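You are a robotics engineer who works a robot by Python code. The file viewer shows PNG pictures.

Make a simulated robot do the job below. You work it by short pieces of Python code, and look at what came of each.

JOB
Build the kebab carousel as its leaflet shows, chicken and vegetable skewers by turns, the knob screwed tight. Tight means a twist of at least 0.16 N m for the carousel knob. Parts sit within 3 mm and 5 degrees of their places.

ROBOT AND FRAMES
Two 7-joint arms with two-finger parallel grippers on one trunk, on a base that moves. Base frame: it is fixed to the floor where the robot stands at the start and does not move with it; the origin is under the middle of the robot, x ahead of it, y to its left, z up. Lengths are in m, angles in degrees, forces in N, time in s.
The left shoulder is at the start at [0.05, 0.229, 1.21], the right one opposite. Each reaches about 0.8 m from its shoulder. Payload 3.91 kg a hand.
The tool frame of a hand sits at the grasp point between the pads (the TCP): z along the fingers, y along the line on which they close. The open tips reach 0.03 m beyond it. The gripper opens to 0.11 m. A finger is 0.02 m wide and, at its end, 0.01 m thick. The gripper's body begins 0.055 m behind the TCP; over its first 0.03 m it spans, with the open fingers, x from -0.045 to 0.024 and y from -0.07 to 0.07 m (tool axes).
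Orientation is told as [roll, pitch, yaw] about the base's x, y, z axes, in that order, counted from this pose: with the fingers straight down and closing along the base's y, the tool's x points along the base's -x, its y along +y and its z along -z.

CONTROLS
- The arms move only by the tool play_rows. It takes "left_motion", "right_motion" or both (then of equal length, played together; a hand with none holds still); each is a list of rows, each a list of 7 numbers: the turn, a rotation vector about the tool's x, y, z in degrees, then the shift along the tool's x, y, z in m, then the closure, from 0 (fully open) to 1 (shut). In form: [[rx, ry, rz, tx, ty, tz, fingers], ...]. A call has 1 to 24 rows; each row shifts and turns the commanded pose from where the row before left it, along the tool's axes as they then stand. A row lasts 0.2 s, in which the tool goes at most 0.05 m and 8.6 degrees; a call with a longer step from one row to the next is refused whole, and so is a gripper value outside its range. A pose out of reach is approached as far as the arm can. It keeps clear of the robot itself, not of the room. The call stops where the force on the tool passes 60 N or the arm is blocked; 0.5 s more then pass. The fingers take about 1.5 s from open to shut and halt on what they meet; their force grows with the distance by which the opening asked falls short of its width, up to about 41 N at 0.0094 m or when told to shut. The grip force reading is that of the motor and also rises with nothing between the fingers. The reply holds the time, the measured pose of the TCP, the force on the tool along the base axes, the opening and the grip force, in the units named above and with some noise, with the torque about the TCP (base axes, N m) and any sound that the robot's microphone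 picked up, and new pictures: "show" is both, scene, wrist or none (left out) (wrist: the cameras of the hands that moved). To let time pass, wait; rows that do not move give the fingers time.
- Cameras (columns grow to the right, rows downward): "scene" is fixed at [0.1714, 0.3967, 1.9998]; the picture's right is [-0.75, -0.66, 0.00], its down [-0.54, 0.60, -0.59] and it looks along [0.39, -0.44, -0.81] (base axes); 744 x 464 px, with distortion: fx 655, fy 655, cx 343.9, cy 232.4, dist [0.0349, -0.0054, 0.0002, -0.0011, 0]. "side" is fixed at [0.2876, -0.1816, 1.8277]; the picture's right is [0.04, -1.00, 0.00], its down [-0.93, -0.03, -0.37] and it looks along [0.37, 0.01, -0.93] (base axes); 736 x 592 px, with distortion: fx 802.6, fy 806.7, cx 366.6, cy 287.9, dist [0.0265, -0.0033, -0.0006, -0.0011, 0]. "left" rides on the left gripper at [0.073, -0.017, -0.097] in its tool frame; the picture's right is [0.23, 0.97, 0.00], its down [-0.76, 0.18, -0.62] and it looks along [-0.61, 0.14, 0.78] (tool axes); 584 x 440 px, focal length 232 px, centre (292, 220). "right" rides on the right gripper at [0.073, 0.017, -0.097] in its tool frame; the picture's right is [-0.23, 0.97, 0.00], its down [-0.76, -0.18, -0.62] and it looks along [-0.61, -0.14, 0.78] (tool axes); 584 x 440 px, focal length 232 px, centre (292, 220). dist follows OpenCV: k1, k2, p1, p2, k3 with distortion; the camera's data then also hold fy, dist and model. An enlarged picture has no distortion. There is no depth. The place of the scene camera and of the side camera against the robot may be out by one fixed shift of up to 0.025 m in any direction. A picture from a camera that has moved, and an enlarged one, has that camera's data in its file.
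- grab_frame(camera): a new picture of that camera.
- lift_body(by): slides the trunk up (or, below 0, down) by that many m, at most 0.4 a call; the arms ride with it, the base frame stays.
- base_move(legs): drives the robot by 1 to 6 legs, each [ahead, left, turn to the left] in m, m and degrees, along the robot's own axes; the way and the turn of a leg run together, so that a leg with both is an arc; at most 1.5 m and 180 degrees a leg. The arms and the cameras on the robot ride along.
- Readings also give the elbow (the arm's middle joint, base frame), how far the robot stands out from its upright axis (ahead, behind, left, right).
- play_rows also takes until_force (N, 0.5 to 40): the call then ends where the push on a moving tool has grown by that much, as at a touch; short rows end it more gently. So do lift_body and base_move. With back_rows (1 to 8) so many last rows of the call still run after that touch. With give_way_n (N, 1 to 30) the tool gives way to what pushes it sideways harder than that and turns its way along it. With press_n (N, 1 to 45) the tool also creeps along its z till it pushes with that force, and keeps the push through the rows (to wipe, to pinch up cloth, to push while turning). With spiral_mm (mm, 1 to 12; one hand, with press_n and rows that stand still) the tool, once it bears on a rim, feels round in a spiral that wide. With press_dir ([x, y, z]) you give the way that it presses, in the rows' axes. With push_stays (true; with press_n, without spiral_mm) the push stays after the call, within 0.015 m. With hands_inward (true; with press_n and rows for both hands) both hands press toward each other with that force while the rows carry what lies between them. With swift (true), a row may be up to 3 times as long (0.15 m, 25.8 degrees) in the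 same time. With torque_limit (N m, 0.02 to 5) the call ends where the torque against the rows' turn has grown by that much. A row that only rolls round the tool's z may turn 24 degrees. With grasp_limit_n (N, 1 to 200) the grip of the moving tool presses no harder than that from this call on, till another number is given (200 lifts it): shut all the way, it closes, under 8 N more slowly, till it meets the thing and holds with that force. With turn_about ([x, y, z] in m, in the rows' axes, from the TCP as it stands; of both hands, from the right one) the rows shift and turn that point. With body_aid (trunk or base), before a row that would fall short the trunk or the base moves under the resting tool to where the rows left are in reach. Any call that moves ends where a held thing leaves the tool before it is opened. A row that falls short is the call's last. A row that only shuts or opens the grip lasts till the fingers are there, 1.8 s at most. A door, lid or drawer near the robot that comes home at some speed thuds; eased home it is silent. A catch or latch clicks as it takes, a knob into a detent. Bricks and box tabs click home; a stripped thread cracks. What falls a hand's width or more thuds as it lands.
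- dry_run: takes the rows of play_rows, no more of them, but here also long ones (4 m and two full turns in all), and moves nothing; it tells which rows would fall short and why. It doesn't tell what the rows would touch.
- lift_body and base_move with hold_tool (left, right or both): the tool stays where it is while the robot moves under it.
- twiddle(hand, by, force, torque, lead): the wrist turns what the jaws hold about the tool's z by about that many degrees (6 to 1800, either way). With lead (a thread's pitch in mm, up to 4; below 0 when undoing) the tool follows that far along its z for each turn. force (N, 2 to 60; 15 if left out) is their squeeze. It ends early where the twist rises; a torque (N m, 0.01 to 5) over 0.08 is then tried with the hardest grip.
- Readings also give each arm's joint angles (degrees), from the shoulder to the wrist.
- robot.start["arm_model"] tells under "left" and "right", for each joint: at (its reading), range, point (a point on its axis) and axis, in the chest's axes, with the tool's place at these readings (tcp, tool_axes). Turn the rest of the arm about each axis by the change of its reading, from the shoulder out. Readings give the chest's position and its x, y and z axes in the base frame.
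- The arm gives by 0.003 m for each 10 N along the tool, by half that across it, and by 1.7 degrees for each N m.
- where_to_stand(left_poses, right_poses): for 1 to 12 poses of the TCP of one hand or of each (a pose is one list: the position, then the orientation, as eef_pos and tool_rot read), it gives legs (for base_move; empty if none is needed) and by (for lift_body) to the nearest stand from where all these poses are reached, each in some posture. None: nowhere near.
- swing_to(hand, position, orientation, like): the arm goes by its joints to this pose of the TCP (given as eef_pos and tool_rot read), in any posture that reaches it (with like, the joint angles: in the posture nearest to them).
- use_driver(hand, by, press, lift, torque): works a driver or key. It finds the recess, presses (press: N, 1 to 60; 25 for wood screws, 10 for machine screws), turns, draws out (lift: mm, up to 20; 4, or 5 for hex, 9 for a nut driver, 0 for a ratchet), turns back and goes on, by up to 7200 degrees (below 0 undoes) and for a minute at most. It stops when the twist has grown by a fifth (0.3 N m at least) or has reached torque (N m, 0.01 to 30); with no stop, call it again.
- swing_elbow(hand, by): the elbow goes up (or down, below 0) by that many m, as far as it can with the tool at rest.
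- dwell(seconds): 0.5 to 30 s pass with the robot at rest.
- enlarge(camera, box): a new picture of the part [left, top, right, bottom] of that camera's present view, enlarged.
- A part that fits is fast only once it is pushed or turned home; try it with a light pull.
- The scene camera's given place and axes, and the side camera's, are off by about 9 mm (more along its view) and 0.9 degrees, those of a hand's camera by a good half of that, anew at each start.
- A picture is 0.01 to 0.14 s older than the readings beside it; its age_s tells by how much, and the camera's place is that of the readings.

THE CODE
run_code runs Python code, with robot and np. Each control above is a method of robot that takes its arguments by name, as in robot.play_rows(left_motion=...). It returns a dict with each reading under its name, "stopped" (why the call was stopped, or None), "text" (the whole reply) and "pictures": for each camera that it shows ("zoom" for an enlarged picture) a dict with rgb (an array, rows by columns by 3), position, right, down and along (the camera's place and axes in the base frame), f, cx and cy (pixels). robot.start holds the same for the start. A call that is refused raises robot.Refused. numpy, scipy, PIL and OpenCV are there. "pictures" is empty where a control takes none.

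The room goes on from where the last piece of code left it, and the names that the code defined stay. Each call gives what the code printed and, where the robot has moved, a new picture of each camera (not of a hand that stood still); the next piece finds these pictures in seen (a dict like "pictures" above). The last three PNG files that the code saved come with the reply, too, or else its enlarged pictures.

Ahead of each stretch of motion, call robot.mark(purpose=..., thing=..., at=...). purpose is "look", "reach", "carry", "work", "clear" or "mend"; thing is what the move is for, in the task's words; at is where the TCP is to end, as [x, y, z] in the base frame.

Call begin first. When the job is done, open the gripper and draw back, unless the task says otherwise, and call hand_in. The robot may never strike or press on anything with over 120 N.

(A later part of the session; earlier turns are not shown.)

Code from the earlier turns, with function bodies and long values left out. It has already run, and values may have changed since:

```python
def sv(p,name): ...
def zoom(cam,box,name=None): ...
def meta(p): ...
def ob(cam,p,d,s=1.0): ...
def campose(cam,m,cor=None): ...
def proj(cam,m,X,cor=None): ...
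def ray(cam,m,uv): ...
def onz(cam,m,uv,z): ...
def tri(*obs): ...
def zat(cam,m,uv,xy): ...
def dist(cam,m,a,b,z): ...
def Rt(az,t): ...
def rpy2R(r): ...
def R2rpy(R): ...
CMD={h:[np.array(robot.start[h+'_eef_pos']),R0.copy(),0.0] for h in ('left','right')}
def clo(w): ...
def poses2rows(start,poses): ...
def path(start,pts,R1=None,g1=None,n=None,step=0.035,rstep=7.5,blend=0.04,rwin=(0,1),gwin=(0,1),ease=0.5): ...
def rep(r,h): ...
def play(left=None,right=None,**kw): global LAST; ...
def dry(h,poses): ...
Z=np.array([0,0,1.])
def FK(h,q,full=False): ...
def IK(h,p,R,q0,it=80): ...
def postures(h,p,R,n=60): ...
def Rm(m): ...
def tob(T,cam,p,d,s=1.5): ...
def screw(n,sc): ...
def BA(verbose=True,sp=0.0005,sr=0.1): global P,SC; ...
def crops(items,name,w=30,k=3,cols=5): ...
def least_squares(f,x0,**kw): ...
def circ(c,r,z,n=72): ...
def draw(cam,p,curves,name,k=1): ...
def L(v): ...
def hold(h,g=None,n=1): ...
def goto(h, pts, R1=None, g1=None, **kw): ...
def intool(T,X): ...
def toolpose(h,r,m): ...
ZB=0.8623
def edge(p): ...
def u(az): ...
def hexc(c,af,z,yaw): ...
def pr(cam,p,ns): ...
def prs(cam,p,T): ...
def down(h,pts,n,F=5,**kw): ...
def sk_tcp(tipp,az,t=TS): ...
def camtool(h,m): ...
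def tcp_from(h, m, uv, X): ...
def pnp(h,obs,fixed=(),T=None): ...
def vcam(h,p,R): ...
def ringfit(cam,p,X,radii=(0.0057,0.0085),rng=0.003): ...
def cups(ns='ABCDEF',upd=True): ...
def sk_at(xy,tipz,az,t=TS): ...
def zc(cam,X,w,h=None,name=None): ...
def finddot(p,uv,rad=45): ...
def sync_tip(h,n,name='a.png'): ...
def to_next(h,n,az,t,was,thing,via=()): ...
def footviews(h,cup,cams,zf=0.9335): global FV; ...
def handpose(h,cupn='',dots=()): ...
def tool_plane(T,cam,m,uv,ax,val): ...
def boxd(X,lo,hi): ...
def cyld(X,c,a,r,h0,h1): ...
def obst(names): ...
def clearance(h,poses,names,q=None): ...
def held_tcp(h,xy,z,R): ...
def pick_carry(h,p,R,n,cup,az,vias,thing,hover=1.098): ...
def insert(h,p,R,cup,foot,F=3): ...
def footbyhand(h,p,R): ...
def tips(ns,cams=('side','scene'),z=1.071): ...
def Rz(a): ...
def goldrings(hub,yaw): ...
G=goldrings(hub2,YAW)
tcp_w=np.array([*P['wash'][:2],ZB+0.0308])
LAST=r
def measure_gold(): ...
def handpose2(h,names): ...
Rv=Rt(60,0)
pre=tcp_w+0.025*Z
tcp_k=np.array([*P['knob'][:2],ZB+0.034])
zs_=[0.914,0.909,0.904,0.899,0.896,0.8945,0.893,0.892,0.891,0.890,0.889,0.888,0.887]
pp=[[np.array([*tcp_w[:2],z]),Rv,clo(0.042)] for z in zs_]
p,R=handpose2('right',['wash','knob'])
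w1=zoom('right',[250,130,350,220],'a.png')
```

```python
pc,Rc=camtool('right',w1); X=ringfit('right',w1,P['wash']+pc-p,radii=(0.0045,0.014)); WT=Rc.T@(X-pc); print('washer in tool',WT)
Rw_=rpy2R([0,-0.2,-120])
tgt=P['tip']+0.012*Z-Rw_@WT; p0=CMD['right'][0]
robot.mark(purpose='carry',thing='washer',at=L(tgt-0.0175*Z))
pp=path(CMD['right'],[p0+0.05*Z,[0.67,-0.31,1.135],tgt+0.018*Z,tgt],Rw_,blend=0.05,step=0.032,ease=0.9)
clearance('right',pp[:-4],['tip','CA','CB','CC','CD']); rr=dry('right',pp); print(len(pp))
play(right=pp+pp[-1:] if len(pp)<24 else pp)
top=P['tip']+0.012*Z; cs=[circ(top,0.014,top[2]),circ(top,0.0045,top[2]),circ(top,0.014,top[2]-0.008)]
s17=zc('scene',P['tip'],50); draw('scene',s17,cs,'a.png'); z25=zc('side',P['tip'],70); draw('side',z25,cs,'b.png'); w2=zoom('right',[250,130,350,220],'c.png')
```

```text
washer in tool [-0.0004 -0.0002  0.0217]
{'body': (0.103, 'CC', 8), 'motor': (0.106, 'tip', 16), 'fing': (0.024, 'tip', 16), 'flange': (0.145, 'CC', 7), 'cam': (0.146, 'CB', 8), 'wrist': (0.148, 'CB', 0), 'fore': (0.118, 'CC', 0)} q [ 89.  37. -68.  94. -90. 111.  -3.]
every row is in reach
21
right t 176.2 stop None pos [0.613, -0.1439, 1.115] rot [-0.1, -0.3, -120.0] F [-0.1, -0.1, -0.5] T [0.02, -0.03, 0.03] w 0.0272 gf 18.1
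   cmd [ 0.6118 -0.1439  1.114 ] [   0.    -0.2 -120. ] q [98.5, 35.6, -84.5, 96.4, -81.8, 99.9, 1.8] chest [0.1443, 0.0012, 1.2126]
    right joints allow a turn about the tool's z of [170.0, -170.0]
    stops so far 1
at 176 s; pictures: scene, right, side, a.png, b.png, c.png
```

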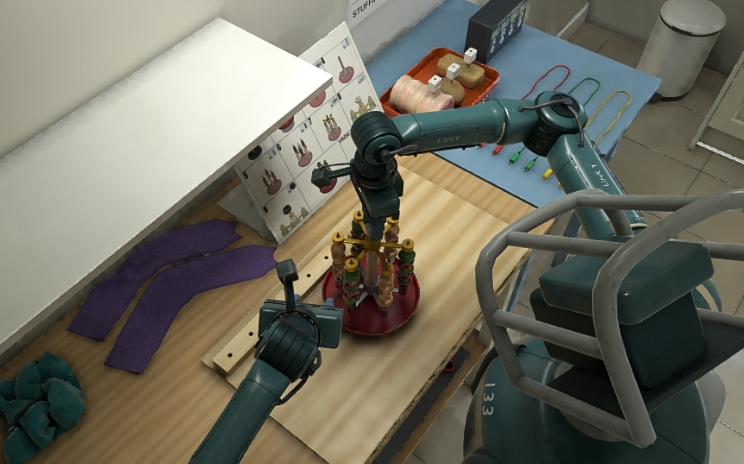

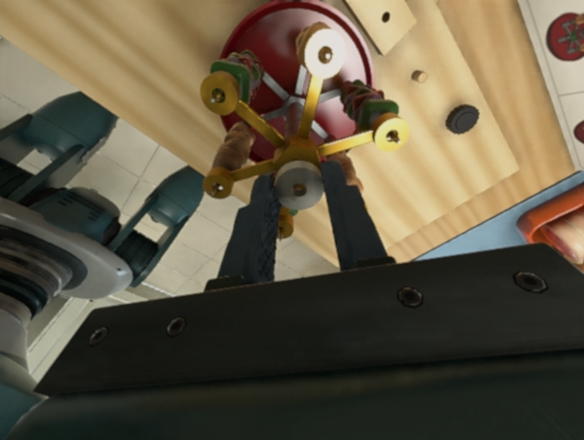

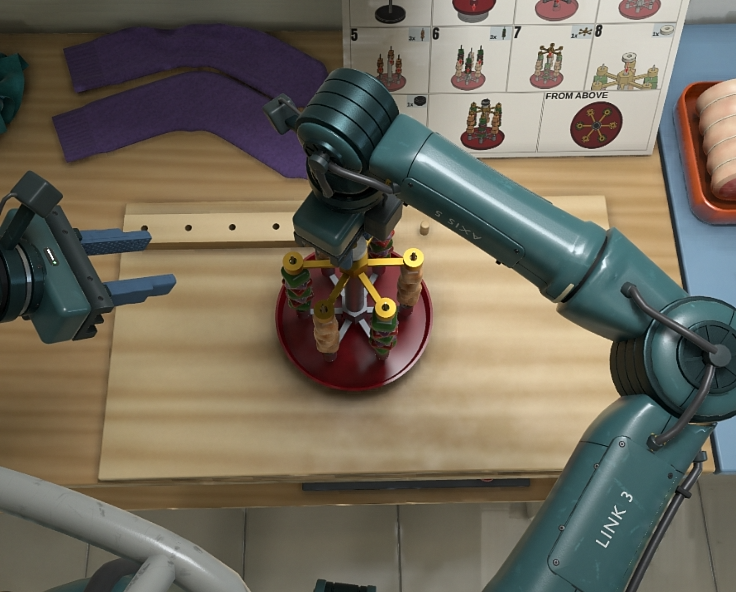

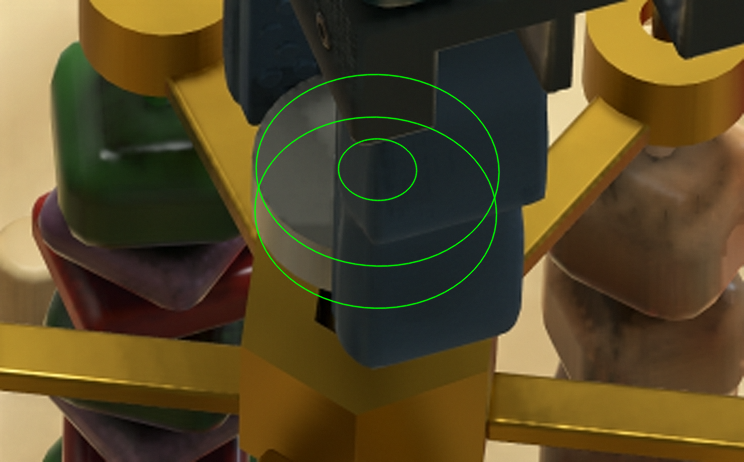

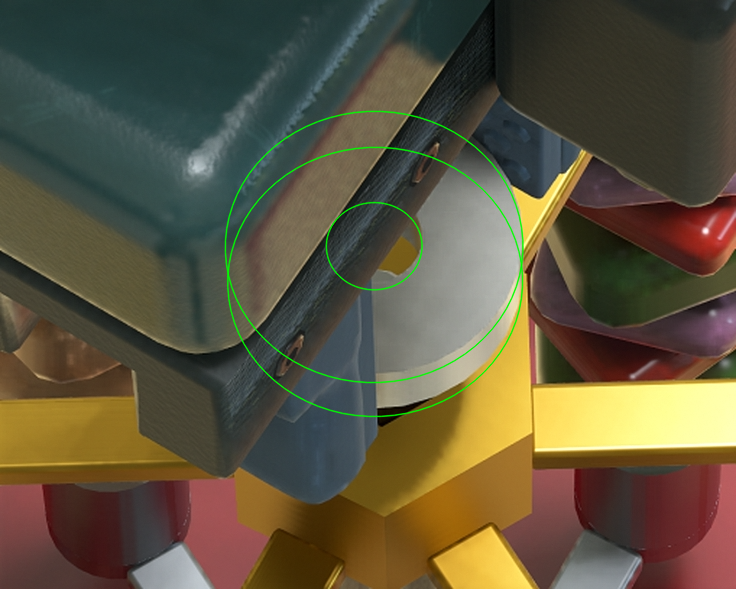

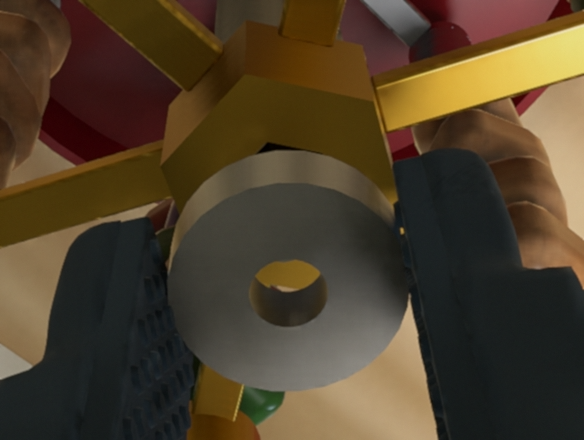

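```python
p,R=handpose2('right',['GA','GB','GF','GE']); print('washer err',(p+R@WT-top)*1e3)
err=0.5*(p+R@WT-top)+0.5*np.array([0.0006,0,0.0007])
CMD['right'][0]=CMD['right'][0]+err
pp=[[tgt-z*Z,Rw_,1.0] for z in (0.001,0.003,0.005,0.008,0.012,0.015,0.017,0.019,0.021,0.023,0.024)]
r=play(right=pp,until_force=3)
p,R=handpose2('right',['GA','GB','GF','GE']); print('washer top',p+R@WT)
w3=zoom('right',[250,130,350,220],'c.png'); zc('left',P['tip']-0.008*Z,90,name='a.png');
```

```text
right true [ 0.6121 -0.1439  1.1154] [  -0.01   -0.26 -120.01] true-cmd mm [ 0.2 -0.1  1.4] res [ 0.3 -0.2 -0.4  0.   0.2  0.3 -0.1  0.1]
washer err [ 0.2118 -0.0789  1.3923]
right t 178.5 stop stopped in row 9 (right hand): the force on the tool changed by as much as was asked; the commanded pose now lies on the row's line, as far along as the tool got pos [0.6126, -0.1438, 1.0966] rot [0.0, -0.3, -120.0] F [-0.5, -0.3, 0.5] T [0.01, -0.03, 0.0] w 0.0272 gf 18.6
   cmd [ 0.6126 -0.1438  1.0966] [   0.    -0.3 -120. ] q [96.6, 36.1, -85.3, 97.5, -83.5, 98.1, 2.0] chest [0.1442, 0.0012, 1.2125]
    right joints allow a turn about the tool's z of [170.0, -170.0]
    stops so far 1
    stopped in row 9 (right hand) the force on the tool changed by as much as was asked; the commanded pose now lies on the row's line, as far along as the tool got
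right true [ 0.6116 -0.1442  1.0964] [   0.02   -0.29 -120.03] true-cmd mm [-1.  -0.4 -0.2] res [ 0.8 -0.3 -0.5 -0.   0.2  0.3 -0.2  0.2]
washer top [ 0.6111 -0.1445  1.0747]
at 179 s; pictures: scene, right, side, hp.png, c.png, a.png
```

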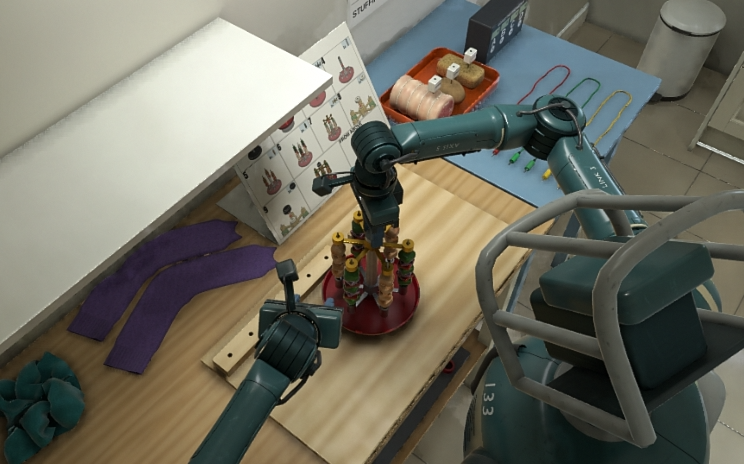

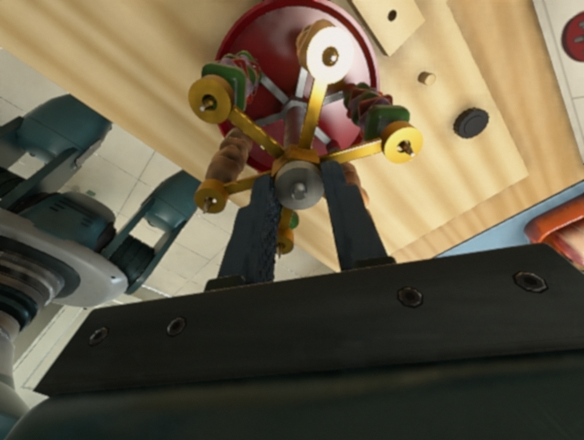

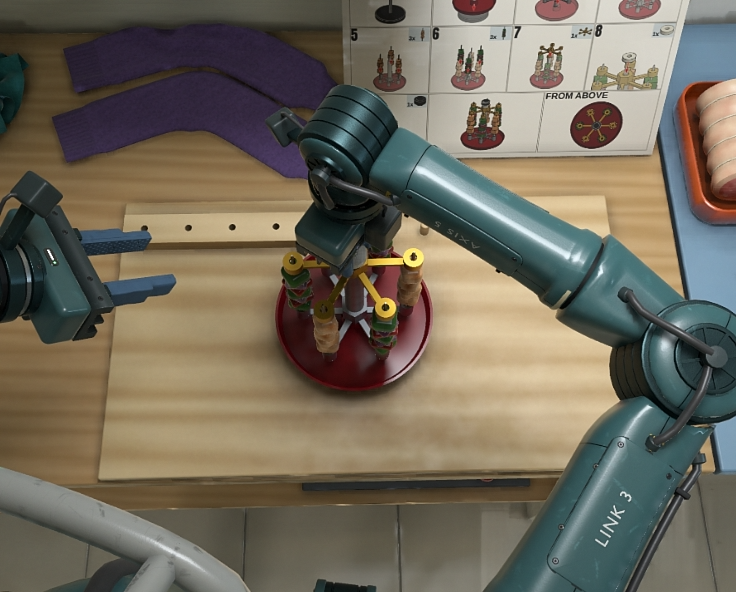

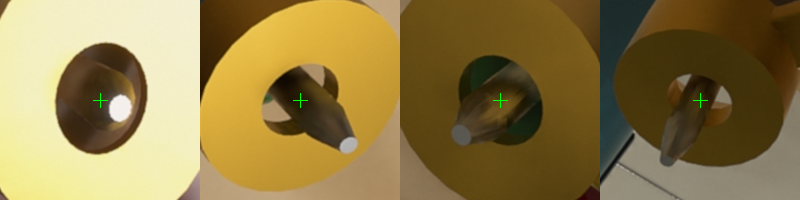

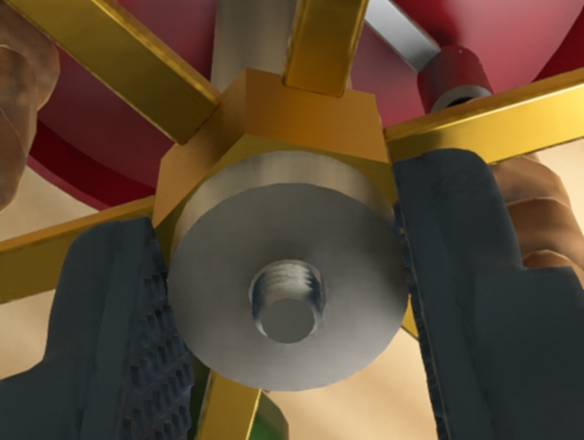

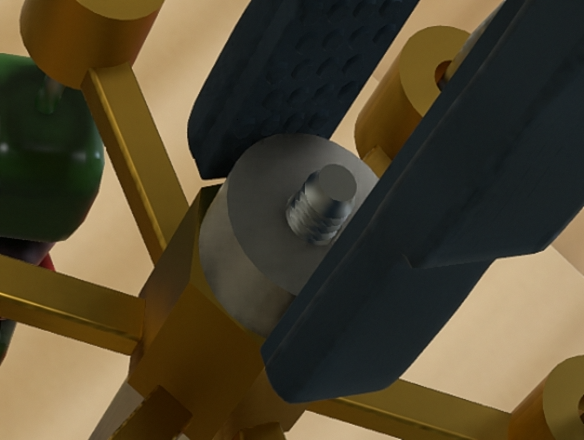

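```python
CMD['right'][0]=p; CMD['right'][1]=R
tcp_k=np.array([*P['knob'][:2],0.8945]); pre=tcp_k+0.012*Z
robot.mark(purpose='clear',thing='washer',at=L(p+0.04*Z))
play(right=hold('right',clo(0.04)))
robot.mark(purpose='reach',thing='carousel knob',at=L(tcp_k))
pp=path(CMD['right'],[p+0.042*Z,[0.665,-0.30,1.135],pre+[-0.004,0,0.05],pre],Rv,clo(0.052),blend=0.035,step=0.04,ease=1,gwin=(0.1,0.5))
clearance('right',pp[2:],['tip','CA','CB','CC','CD']); rr=dry('right',pp); print(len(pp))
play(right=pp+pp[-1:])
k0=zoom('right',[240,125,360,225]); X=ringfit('right',k0,P['knob'],radii=(0.0108,),rng=0.004); pc,Rc=camtool('right',k0)
draw('right',k0,[circ(X,0.0108,X[2]),circ(X,0.018,X[2]-0.002)],'a.png'); print(pc,pc+P['knob']-X,R2rpy(Rc))
s18=zc('scene',P['tip'],110,name='b.png')
```

```text
right t 179.1 stop None pos [0.6126, -0.1438, 1.0965] rot [0.0, -0.3, -120.0] F [0.2, -0.4, 0.2] T [-0.02, -0.02, -0.02] w 0.0399 gf 0.1
   cmd [ 0.6116 -0.1442  1.0964] [   0.02   -0.29 -120.03] q [96.6, 36.1, -85.3, 97.5, -83.5, 98.1, 2.1] chest [0.1443, 0.0012, 1.2126]
    left_mean force [0.05, -0.23, -0.17]
    right_mean force [-0.05, -0.27, -0.16]
    right joints allow a turn about the tool's z of [170.0, -170.0]
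    stops so far 1
{'body': (0.082, 'CB', 9), 'motor': (0.102, 'tip', 0), 'fing': (0.022, 'tip', 0), 'flange': (0.114, 'CB', 12), 'cam': (0.126, 'CB', 8), 'wrist': (0.107, 'CB', 14), 'fore': (0.097, 'CC', 14)} q [ 78.  29. -90.  42. -93.  79. -47.]
every row is in reach
17
right t 182.8 stop None pos [0.7596, -0.3142, 0.9061] rot [-0.1, -0.2, -119.9] F [-0.2, 0.7, 0.1] T [0.04, 0.01, 0.02] w 0.0504 gf 0.0
   cmd [ 0.7591 -0.3161  0.9065] [   0.    0. -120.] q [77.7, 29.1, -87.9, 42.2, -94.3, 79.5, -46.8] chest [0.1444, 0.0012, 1.2126]
    right joints allow a turn about the tool's z of [220.0, -120.0]
    stops so far 1
[ 0.7602 -0.3147  0.9056] [ 0.7603 -0.3107  0.9056] [   0.0145    0.0121 -120.0202]
at 183 s; pictures: scene, right, side, a.png, b.png
```

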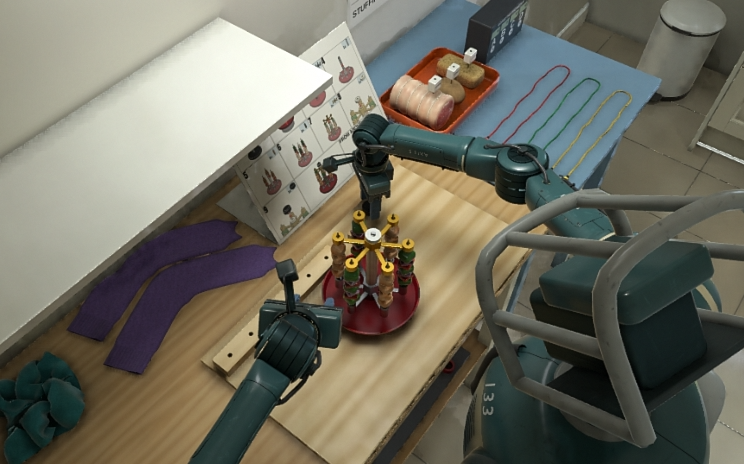

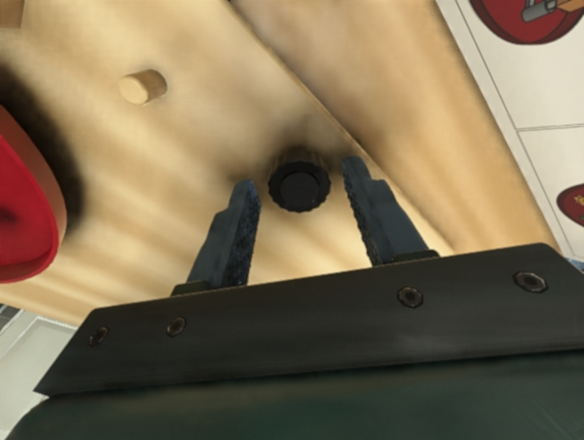

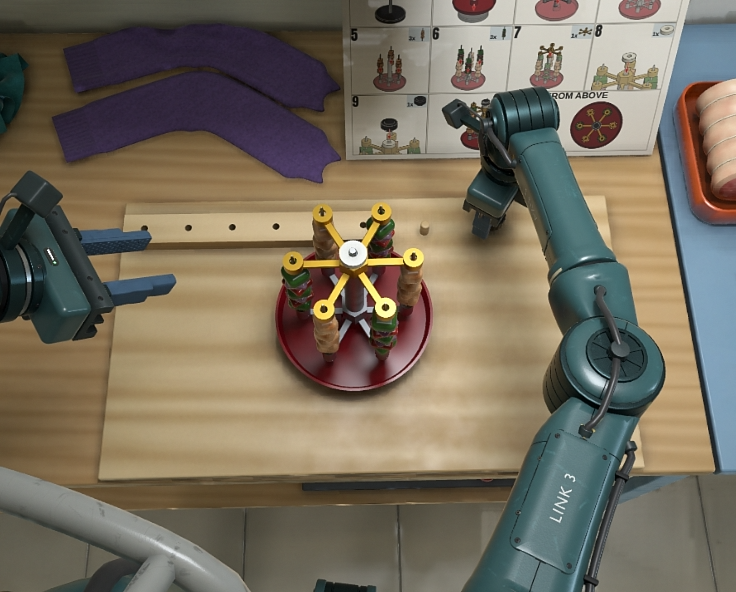

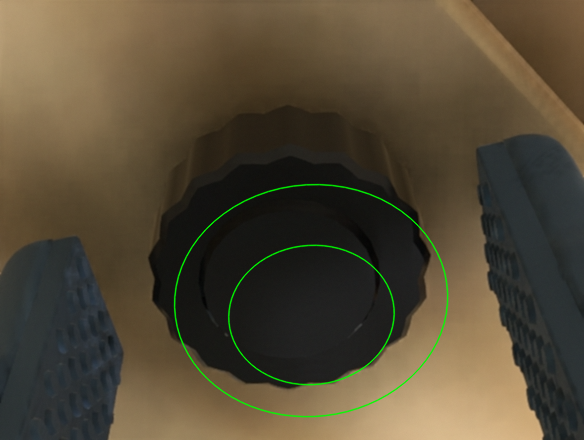

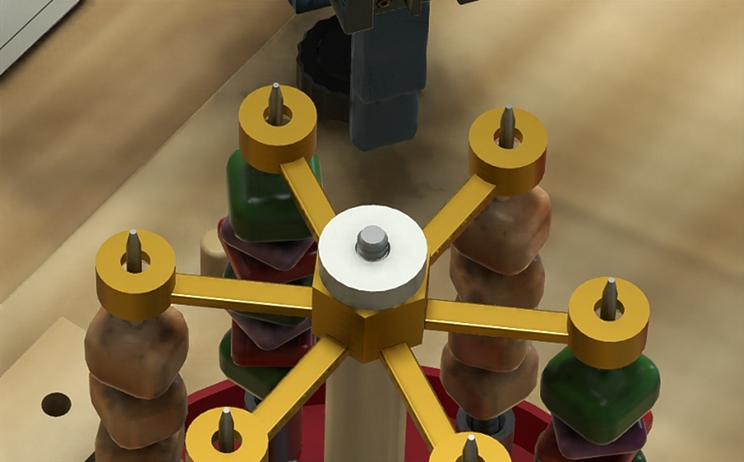

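```python
def bright(p,g=3): q=dict(p); q['rgb']=np.clip(p['rgb'].astype(float)*g,0,255).astype(np.uint8); return q
X=P['knob']+pc-CMD['right'][0]
draw('right',bright(k0),[circ(X,0.011,X[2]),circ(X,0.018,X[2]-0.003)],'a.png',2)
print(proj('right',k0,X))
```

```text
[289.2992 283.0831]
at 183 s; pictures: a.png
```

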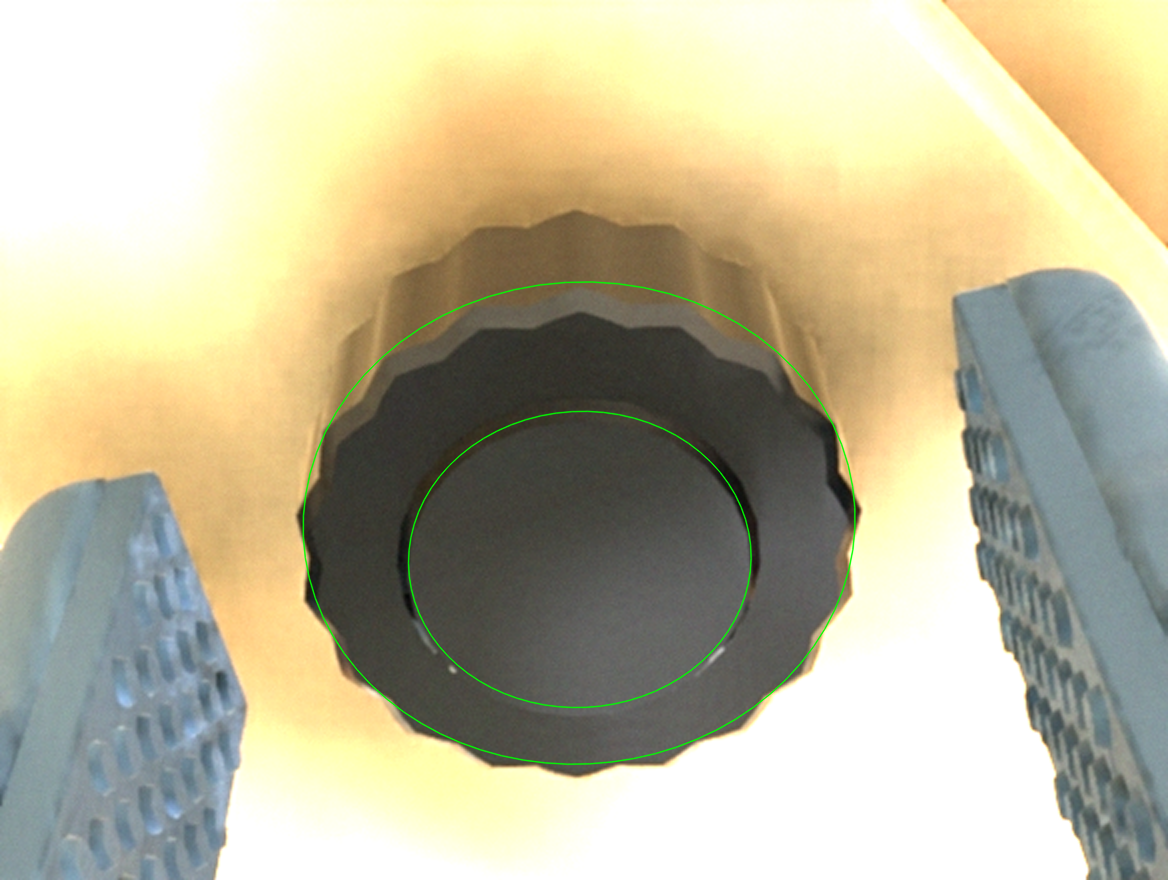

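```python
CMD['right'][0]=CMD['right'][0]+[0.00005,0.0001,-0.0005]
r=play(right=path(CMD['right'],[tcp_k],g1=clo(0.046),n=3,ease=1))
assert not r['stopped'] and np.linalg.norm(r['right_force'])<3
r=play(right=hold('right',1.0,3),grasp_limit_n=25)
k1_=zoom('right',[240,135,360,235]); pc,Rc=camtool('right',k1_); X=pc+P['knob']-tcp_k
draw('right',bright(k1_),[circ(X,0.011,X[2]),circ(X,0.018,X[2]-0.003)],'a.png')
assert 0.032<r['right_grip_width']<0.038
KT=P['knob']-tcp_k
top=P['tip']+(0.0222+0.004)*Z; tgt=top-KT; p0=CMD['right'][0]
robot.mark(purpose='carry',thing='carousel knob',at=L(tgt-0.005*Z))
pp=path(CMD['right'],[p0+0.045*Z,[0.665,-0.29,1.14],tgt+0.018*Z,tgt],Rv,blend=0.045,step=0.032,ease=0.9)
rr=dry('right',pp); print(len(pp))
play(right=pp+pp[-1:] if len(pp)<24 else pp)
p,R=handpose2('right',['GA','GB','GF','GE'])
k2_=zoom('right',[240,135,360,235]); pc,Rc=camtool('right',k2_); X=pc+KT
draw('right',bright(k2_),[circ(X,0.011,X[2]),circ(X,0.018,X[2]-0.003)],'a.png')
cs=[circ(top,0.018,top[2]-0.003),circ(top,0.018,top[2]-0.014),circ(top,0.011,top[2])]
s17=zc('scene',P['tip']+0.01*Z,55); draw('scene',bright(s17,2),cs,'b.png'); z25=zc('side',P['tip']+0.01*Z,75); draw('side',bright(z25,2),cs,'c.png')
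```

```text
right t 183.7 stop None pos [0.7599, -0.3143, 0.8943] rot [-0.1, -0.2, -119.8] F [-0.4, 0.7, -0.3] T [0.03, 0.01, -0.01] w 0.0476 gf 0.2
   cmd [ 0.7591 -0.3161  0.8945] [   0.    0. -120.] q [76.6, 28.4, -88.0, 40.7, -94.4, 78.4, -47.5] chest [0.1443, 0.0012, 1.2126]
    right joints allow a turn about the tool's z of [220.0, -120.0]
    stops so far 1
right t 185.1 stop None pos [0.7599, -0.3142, 0.8943] rot [-0.1, -0.2, -119.8] F [-0.4, -0.4, -0.2] T [-0.01, 0.02, -0.02] w 0.0349 gf 22.8
   cmd [ 0.7591 -0.3161  0.8945] [   0.    0. -120.] q [76.6, 28.4, -88.0, 40.7, -94.4, 78.3, -47.5] chest [0.1443, 0.0012, 1.2126]
    left_mean force [-0.05, -0.19, -0.1]
    right_mean force [0.06, 0.03, -0.14]
    right joints allow a turn about the tool's z of [220.0, -120.0]
    stops so far 1
every row is in reach
20
right t 189.6 stop None pos [0.612, -0.1429, 1.1163] rot [-0.1, -0.2, -119.8] F [0.6, -0.1, 0.3] T [-0.01, -0.01, 0.0] w 0.0349 gf 22.8
   cmd [ 0.6114 -0.1441  1.1165] [   0.    0. -120.] q [98.5, 35.7, -84.1, 96.3, -81.7, 100.1, 1.6] chest [0.1457, -0.0004, 1.211]
    right joints allow a turn about the tool's z of [170.0, -170.0]
    stops so far 1
right true [ 0.612  -0.1443  1.1167] [  -0.06   -0.17 -119.9 ] true-cmd mm [ 0.6 -0.2  0.2] res [ 0.5  0.  -0.3  0.1  0.   0.2 -0.1  0.2]
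at 190 s; pictures: scene, right, side, a.png, b.png, c.png
```

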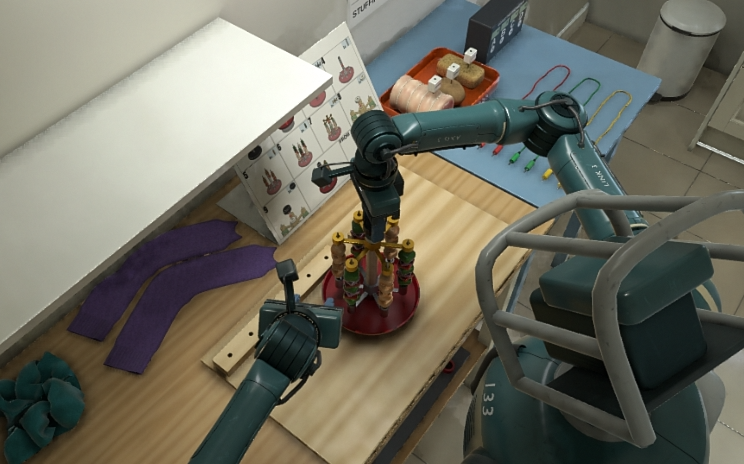

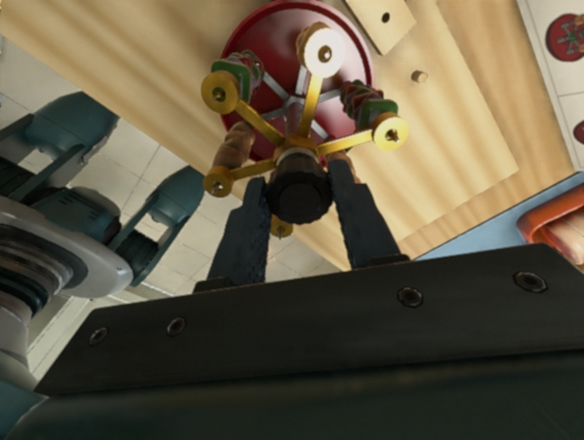

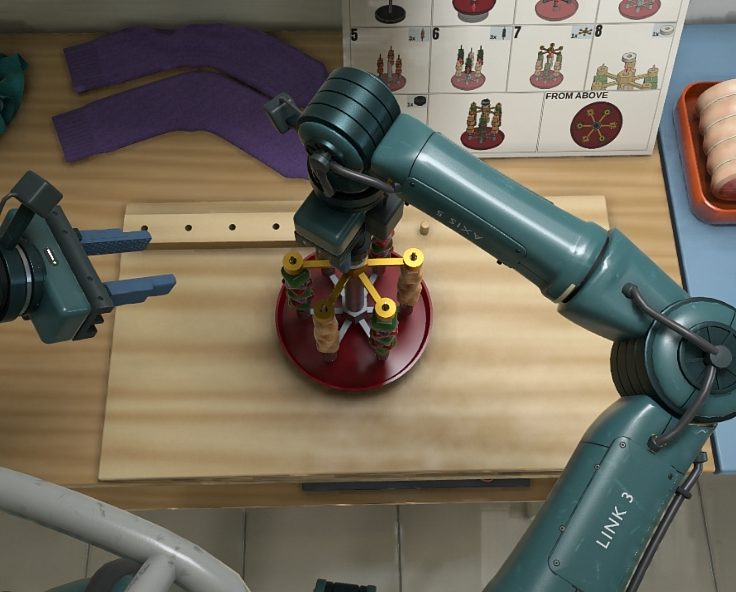

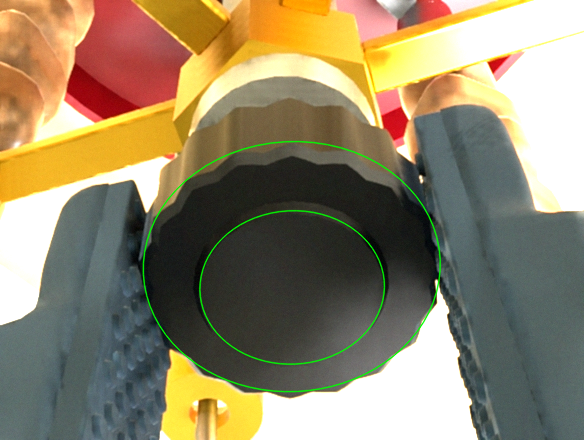

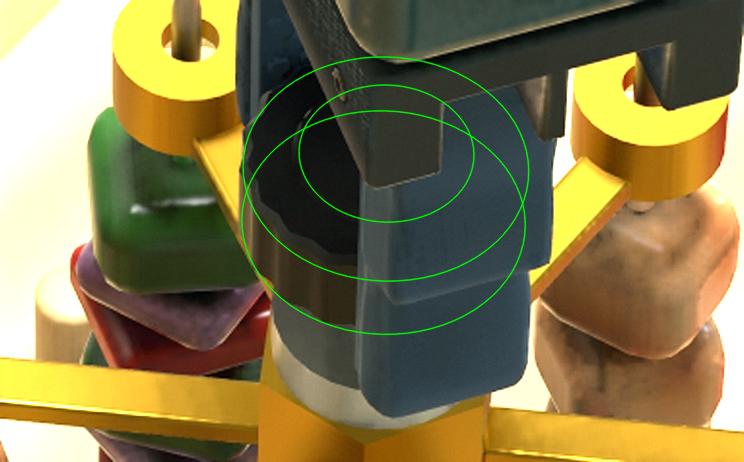

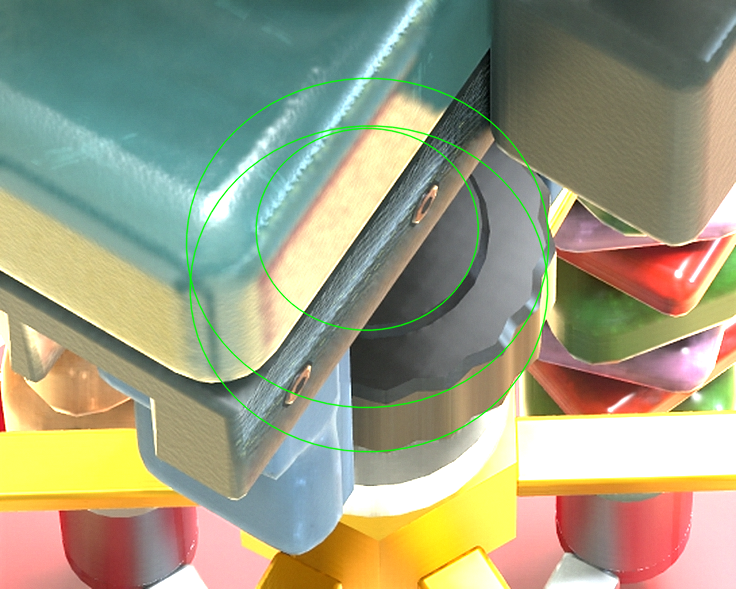

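```python
CMD['right'][0]=CMD['right'][0]+[0.0004,-0.0003,0.0002]; CMD['right'][1]=R
pp=[[tgt-z*Z,Rv,1.0] for z in (0.001,0.0025,0.004,0.005,0.006,0.007,0.008,0.009,0.010,0.011,0.012)]
r=play(right=pp,until_force=3); print(r['text'][-400:])
p,R=handpose2('right',['GA','GB','GF','GE']); print('knob bottom',p[2]+KT[2]-0.0222)
sv(bright(zc('left',P['tip'],100),2),'a.png')
```

```text
right t 191.3 stop stopped in row 6 (right hand): the force on the tool changed by as much as was asked; the commanded pose now lies on the row's line, as far along as the tool got pos [0.612, -0.1435, 1.1113] rot [0.0, 0.3, -119.9] F [0.1, -0.1, -0.6] T [-0.02, 0.01, 0.0] w 0.0349 gf 22.6
   cmd [ 0.612  -0.1435  1.1113] [   0.     0.3 -119.9] q [97.9, 36.1, -84.2, 97.1, -82.3, 99.1, 1.9] chest [0.1457, -0.0004, 1.211]
    right joints allow a turn about the tool's z of [170.0, -170.0]
    stops so far 1
    stopped in row 6 (right hand) the force on the tool changed by as much as was asked; the commanded pose now lies on the row's line, as far along as the tool got
left (down, up): [-0.432, 0.071]
robot x, y, heading: [0.1457, -0.0011, 0.0]
stands out: [0.543, 0.295, 0.521, 0.459]
chest position: [0.1457, -0.0004, 1.211]
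chest axes: [[1.0, 0.0, 0.0], [0.0, 1.0, 0.0], [0.0, 0.0, 1.0]]
stops so far: 1
stopped in row 6 (right hand): the force on the tool changed by as much as was asked; the commanded pose now lies on the row's line, as far along as the tool got
right true [ 0.6115 -0.144   1.1116] [   0.01    0.32 -119.93] true-cmd mm [-0.5 -0.5  0.3] res [ 0.4  0.  -0.7  0.1  0.4  0.3  0.4 -0.2]
knob bottom 1.0793808827587978
at 191 s; pictures: scene, right, side, hp.png, a.png
```

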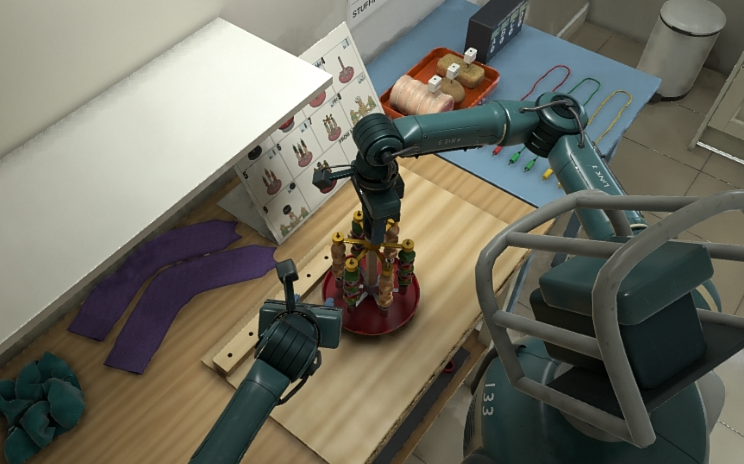

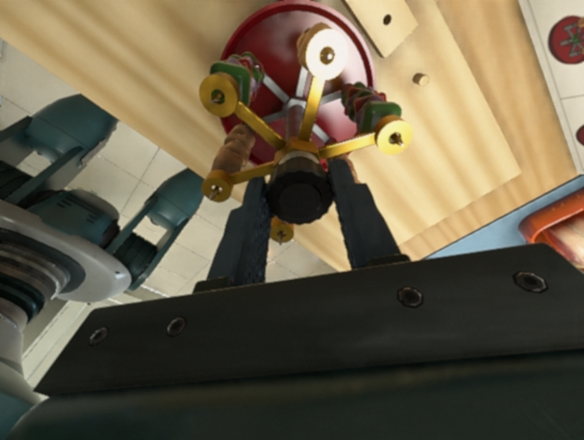

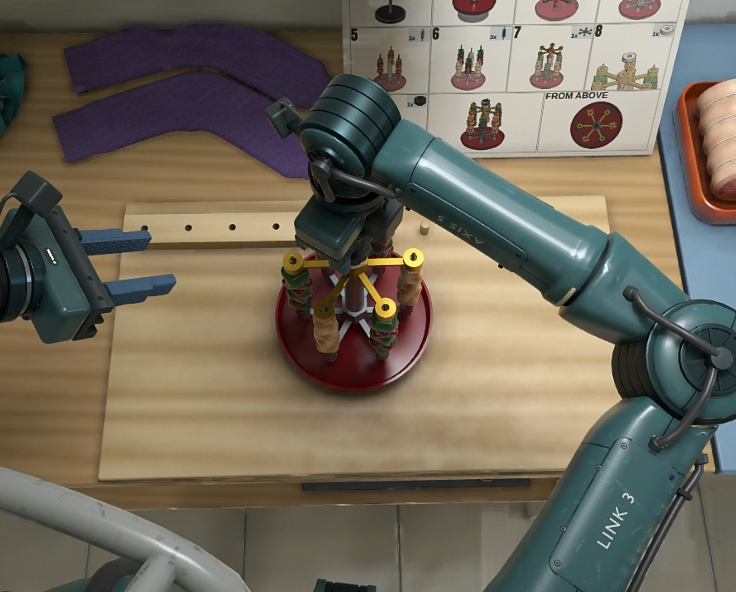

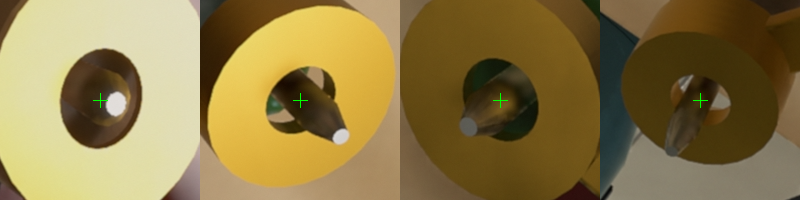

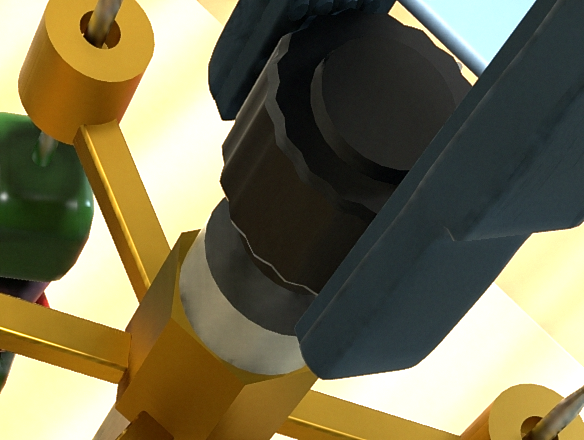

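```python
robot.mark(purpose='work',thing='carousel knob',at=L([*P['tip'][:2],1.107]))
rows=[[0,0,20,0,0,0,1.0]]*8
r=robot.play_rows(right_motion=rows,press_n=3,torque_limit=0.12); LAST=r
CMD['right'][0]=np.array(r['right_eef_pos']); CMD['right'][1]=rpy2R(r['right_tool_rot']); rep(r,'right')
p,R=handpose2('right',['GB','GC','GD']); print('knob bottom',p[2]+KT[2]-0.0222)
k3_=zoom('right',[240,135,360,235]); pc,Rc=camtool('right',k3_); X=pc+KT
draw('right',bright(k3_),[circ(X,0.011,X[2]),circ(X,0.018,X[2]-0.003)],'b.png')
sv(bright(zc('left',P['tip'],100),2),'a.png')
```

```text
right t 193.4 stop None pos [0.6109, -0.1436, 1.1104] rot [-0.2, -0.2, 79.7] F [-2.0, -2.3, 2.1] T [-0.02, -0.03, 0.05] w 0.0349 gf 22.6
   cmd [ 0.6109 -0.1436  1.1104] [-0.2 -0.2 79.7] q [101.1, 36.2, -88.8, 97.0, -80.1, 96.6, 161.9] chest [0.1453, -0.0006, 1.211]
    right joints allow a turn about the tool's z of [10.0, -330.0]
    stops so far 1
right true [ 0.6111 -0.1441  1.1104] [-0.11 -0.08 79.64] true-cmd mm [ 0.2 -0.5  0. ] res [-0.  -0.4 -0.4 -0.   0.1  0.1]
knob bottom 1.0781946900389856
at 193 s; pictures: scene, right, side, hp.png, b.png, a.png
```

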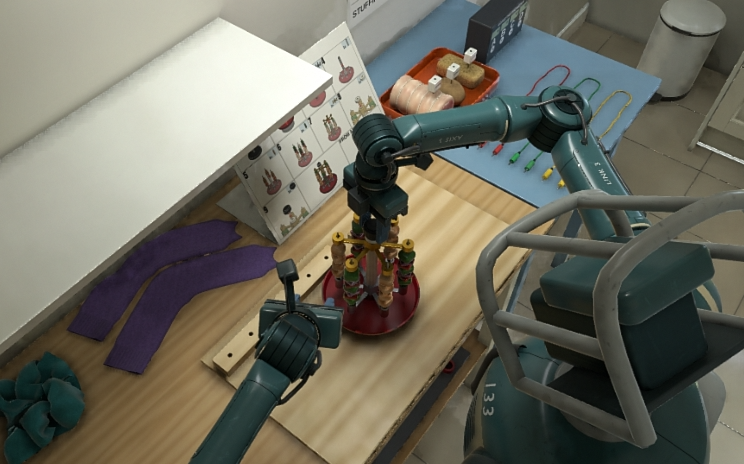

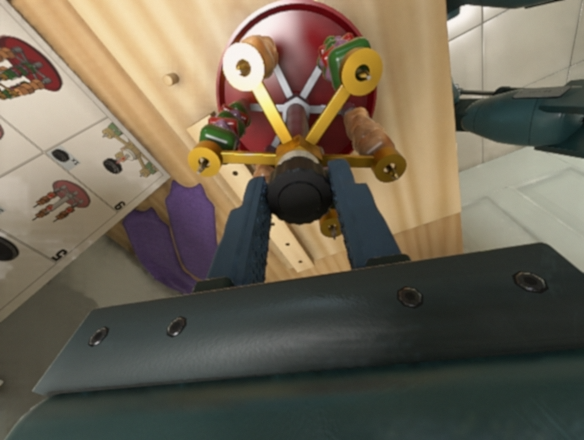

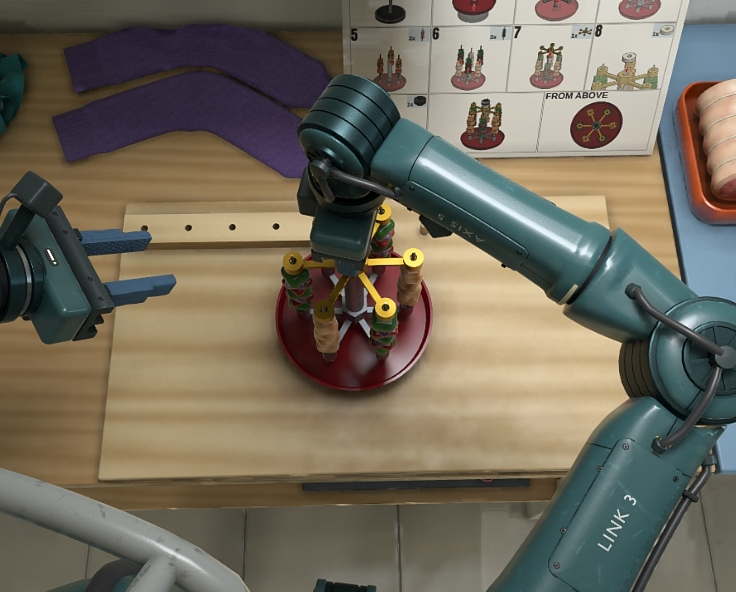

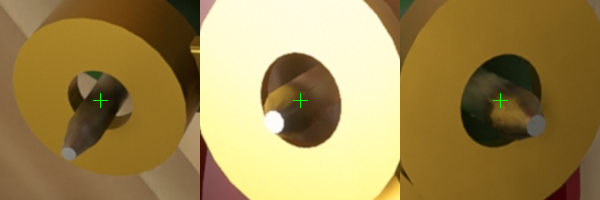

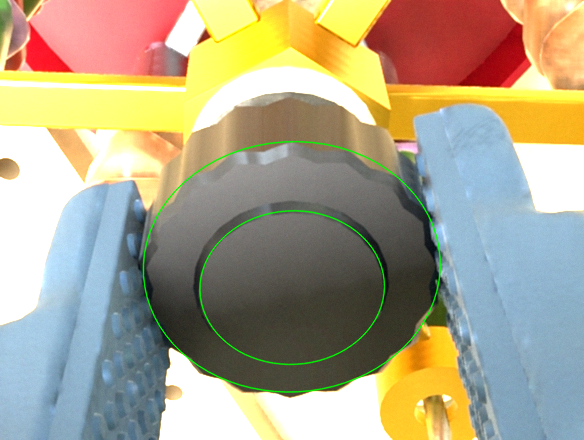

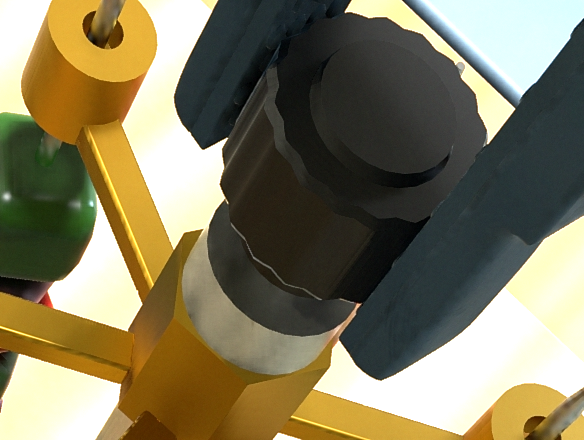

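```python
robot.mark(purpose='work',thing='carousel knob',at=L([*P['tip'][:2],1.107]))
r=robot.twiddle(hand='right',by=540,force=15,lead=1.25); LAST=r
CMD['right']=[np.array(r['right_eef_pos']),rpy2R(r['right_tool_rot']),clo(r['right_grip_width'])]; rep(r,'right'); print(r['text'][-350:])
sv(bright(zc('left',P['tip'],100),2),'a.png')
k3_=zoom('right',[240,135,360,235]); pc,Rc=camtool('right',k3_); X=pc+KT
draw('right',bright(k3_),[circ(X,0.011,X[2]),circ(X,0.018,X[2]-0.003)],'b.png')
```

```text
right t 223.1 stop None pos [0.6126, -0.1419, 1.1106] rot [-0.2, 0.6, -100.6] F [1.3, 0.0, 0.0] T [0.03, 0.01, -0.06] w 0.0542 gf 0.1
   cmd [ 0.6126 -0.1419  1.1106] [  -0.2    0.6 -100.6] q [88.5, 34.8, -71.9, 97.1, -88.6, 106.6, -17.0] chest [0.1457, -0.0004, 1.211]
    left_mean force [-0.01, 0.04, 0.04]
    right_mean force [0.15, 0.02, 0.03]
    stops so far 1
    fingers rolled 540.0
    strokes 5
97.1, -88.6, 106.6, -17.0]
right_elbow: [0.4628, -0.3928, 1.2104]
trunk travel left (down, up): [-0.432, 0.071]
robot x, y, heading: [0.1457, -0.0011, 0.0]
stands out: [0.526, 0.295, 0.521, 0.459]
chest position: [0.1457, -0.0004, 1.211]
chest axes: [[1.0, 0.0, 0.0], [0.0, 1.0, 0.0], [0.0, 0.0, 1.0]]
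stops so far: 1
fingers rolled: 540.0
strokes: 5
at 223 s; pictures: scene, right, side, a.png, b.png
```

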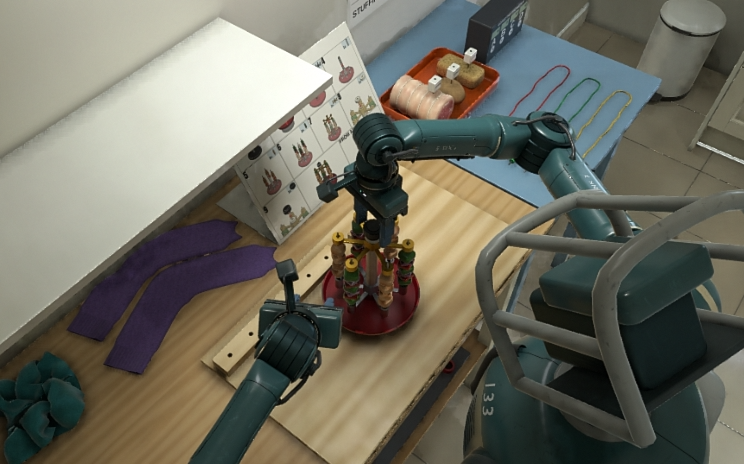

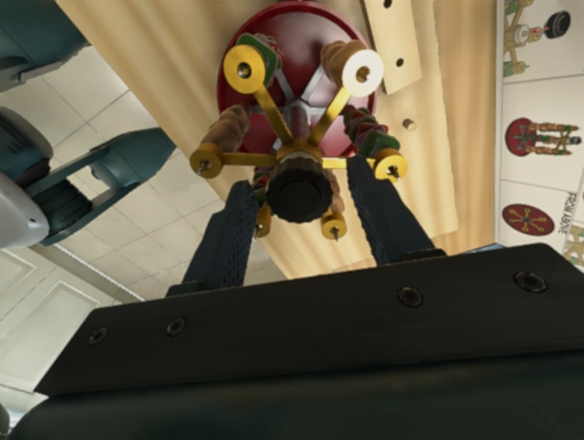

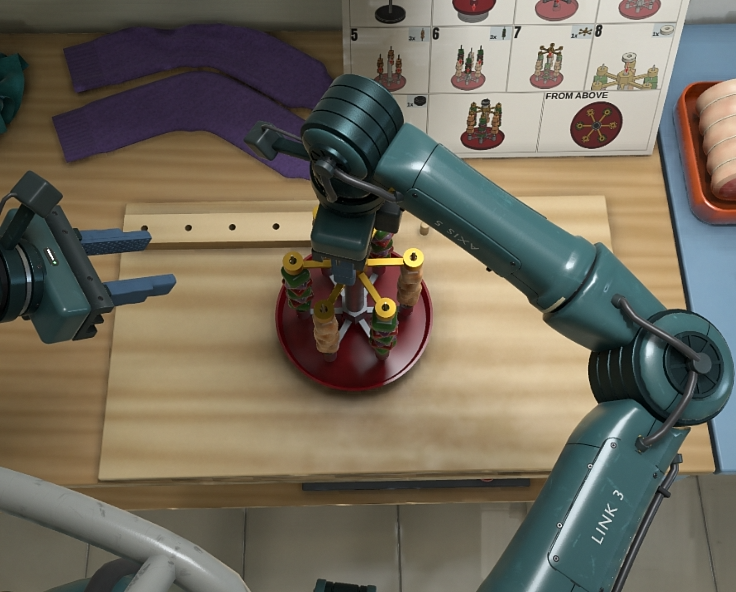

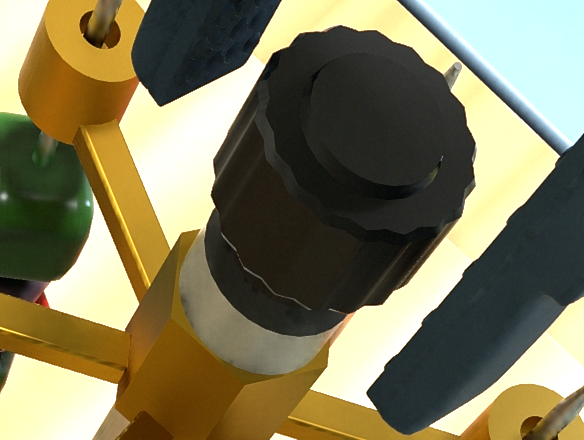

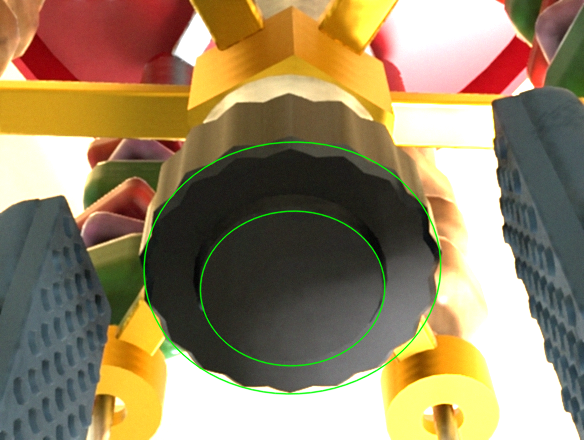

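```python
def knobview(ztop):
    top=np.array([*P['tip'][:2],ztop]); cs=[circ(top,0.011,ztop),circ(top,0.014,1.0747)]
    m=zc('left',P['tip'],100); X=ringfit('left',zc('left',P['GF'],100),P['GF'],radii=(0.0039,0.0105),rng=0.005); m['position']=m['position']-(X-P['GF'])
    draw('left',bright(m,2),cs,'a.png'); return m
m=knobview(1.0985); print(zat('left',m,(376,120),P['tip']),zat('left',m,(389,101),P['tip']))
p,R=handpose2('right',['GA','GF','GE']); 
r=robot.twiddle(hand='right',by=720,force=15,lead=1.5,torque=0.24); LAST=r
CMD['right']=[np.array(r['right_eef_pos']),rpy2R(r['right_tool_rot']),clo(r['right_grip_width'])]; rep(r,'right'); print(r['text'][-450:])
m=knobview(1.0969)
```

```text
[ 0.6113 -0.1442  1.0986] [ 0.6112 -0.1442  1.1014]
right true [ 0.6116 -0.144   1.1104] [  -0.17    0.63 -100.61] true-cmd mm [-1.  -2.1 -0.2] res [-0.4  0.3  0.2  0.5  0.2 -0.2]
right t 260.8 stop the twist at the wrist rose to the torque asked for pos [0.6127, -0.1446, 1.1078] rot [-0.5, 0.5, -131.8] F [-1.0, -0.5, 0.5] T [-0.02, -0.02, 0.06] w 0.0542 gf 0.0
   cmd [ 0.6127 -0.1446  1.1078] [  -0.5    0.5 -131.8] q [86.1, 34.3, -69.0, 97.3, -90.5, 108.5, 14.1] chest [0.1457, -0.0004, 1.211]
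    left_mean force [-0.05, 0.04, -0.11]
    right_mean force [-0.06, 0.08, 0.08]
    stops so far 1
    fingers rolled 545.0
    strokes 7
right_joint angles: [86.1, 34.3, -69.0, 97.3, -90.5, 108.5, 14.1]
right_elbow: [0.4631, -0.3896, 1.1983]
trunk travel left (down, up): [-0.432, 0.071]
robot x, y, heading: [0.1457, -0.0011, 0.0]
stands out: [0.554, 0.295, 0.521, 0.458]
chest position: [0.1457, -0.0004, 1.211]
chest axes: [[1.0, 0.0, 0.0], [0.0, 1.0, 0.0], [0.0, 0.0, 1.0]]
stops so far: 1
fingers rolled: 545.0
strokes: 7
stopped: the twist at the wrist rose to the torque asked for
at 261 s; pictures: scene, right, side, hp.png, a.png
```

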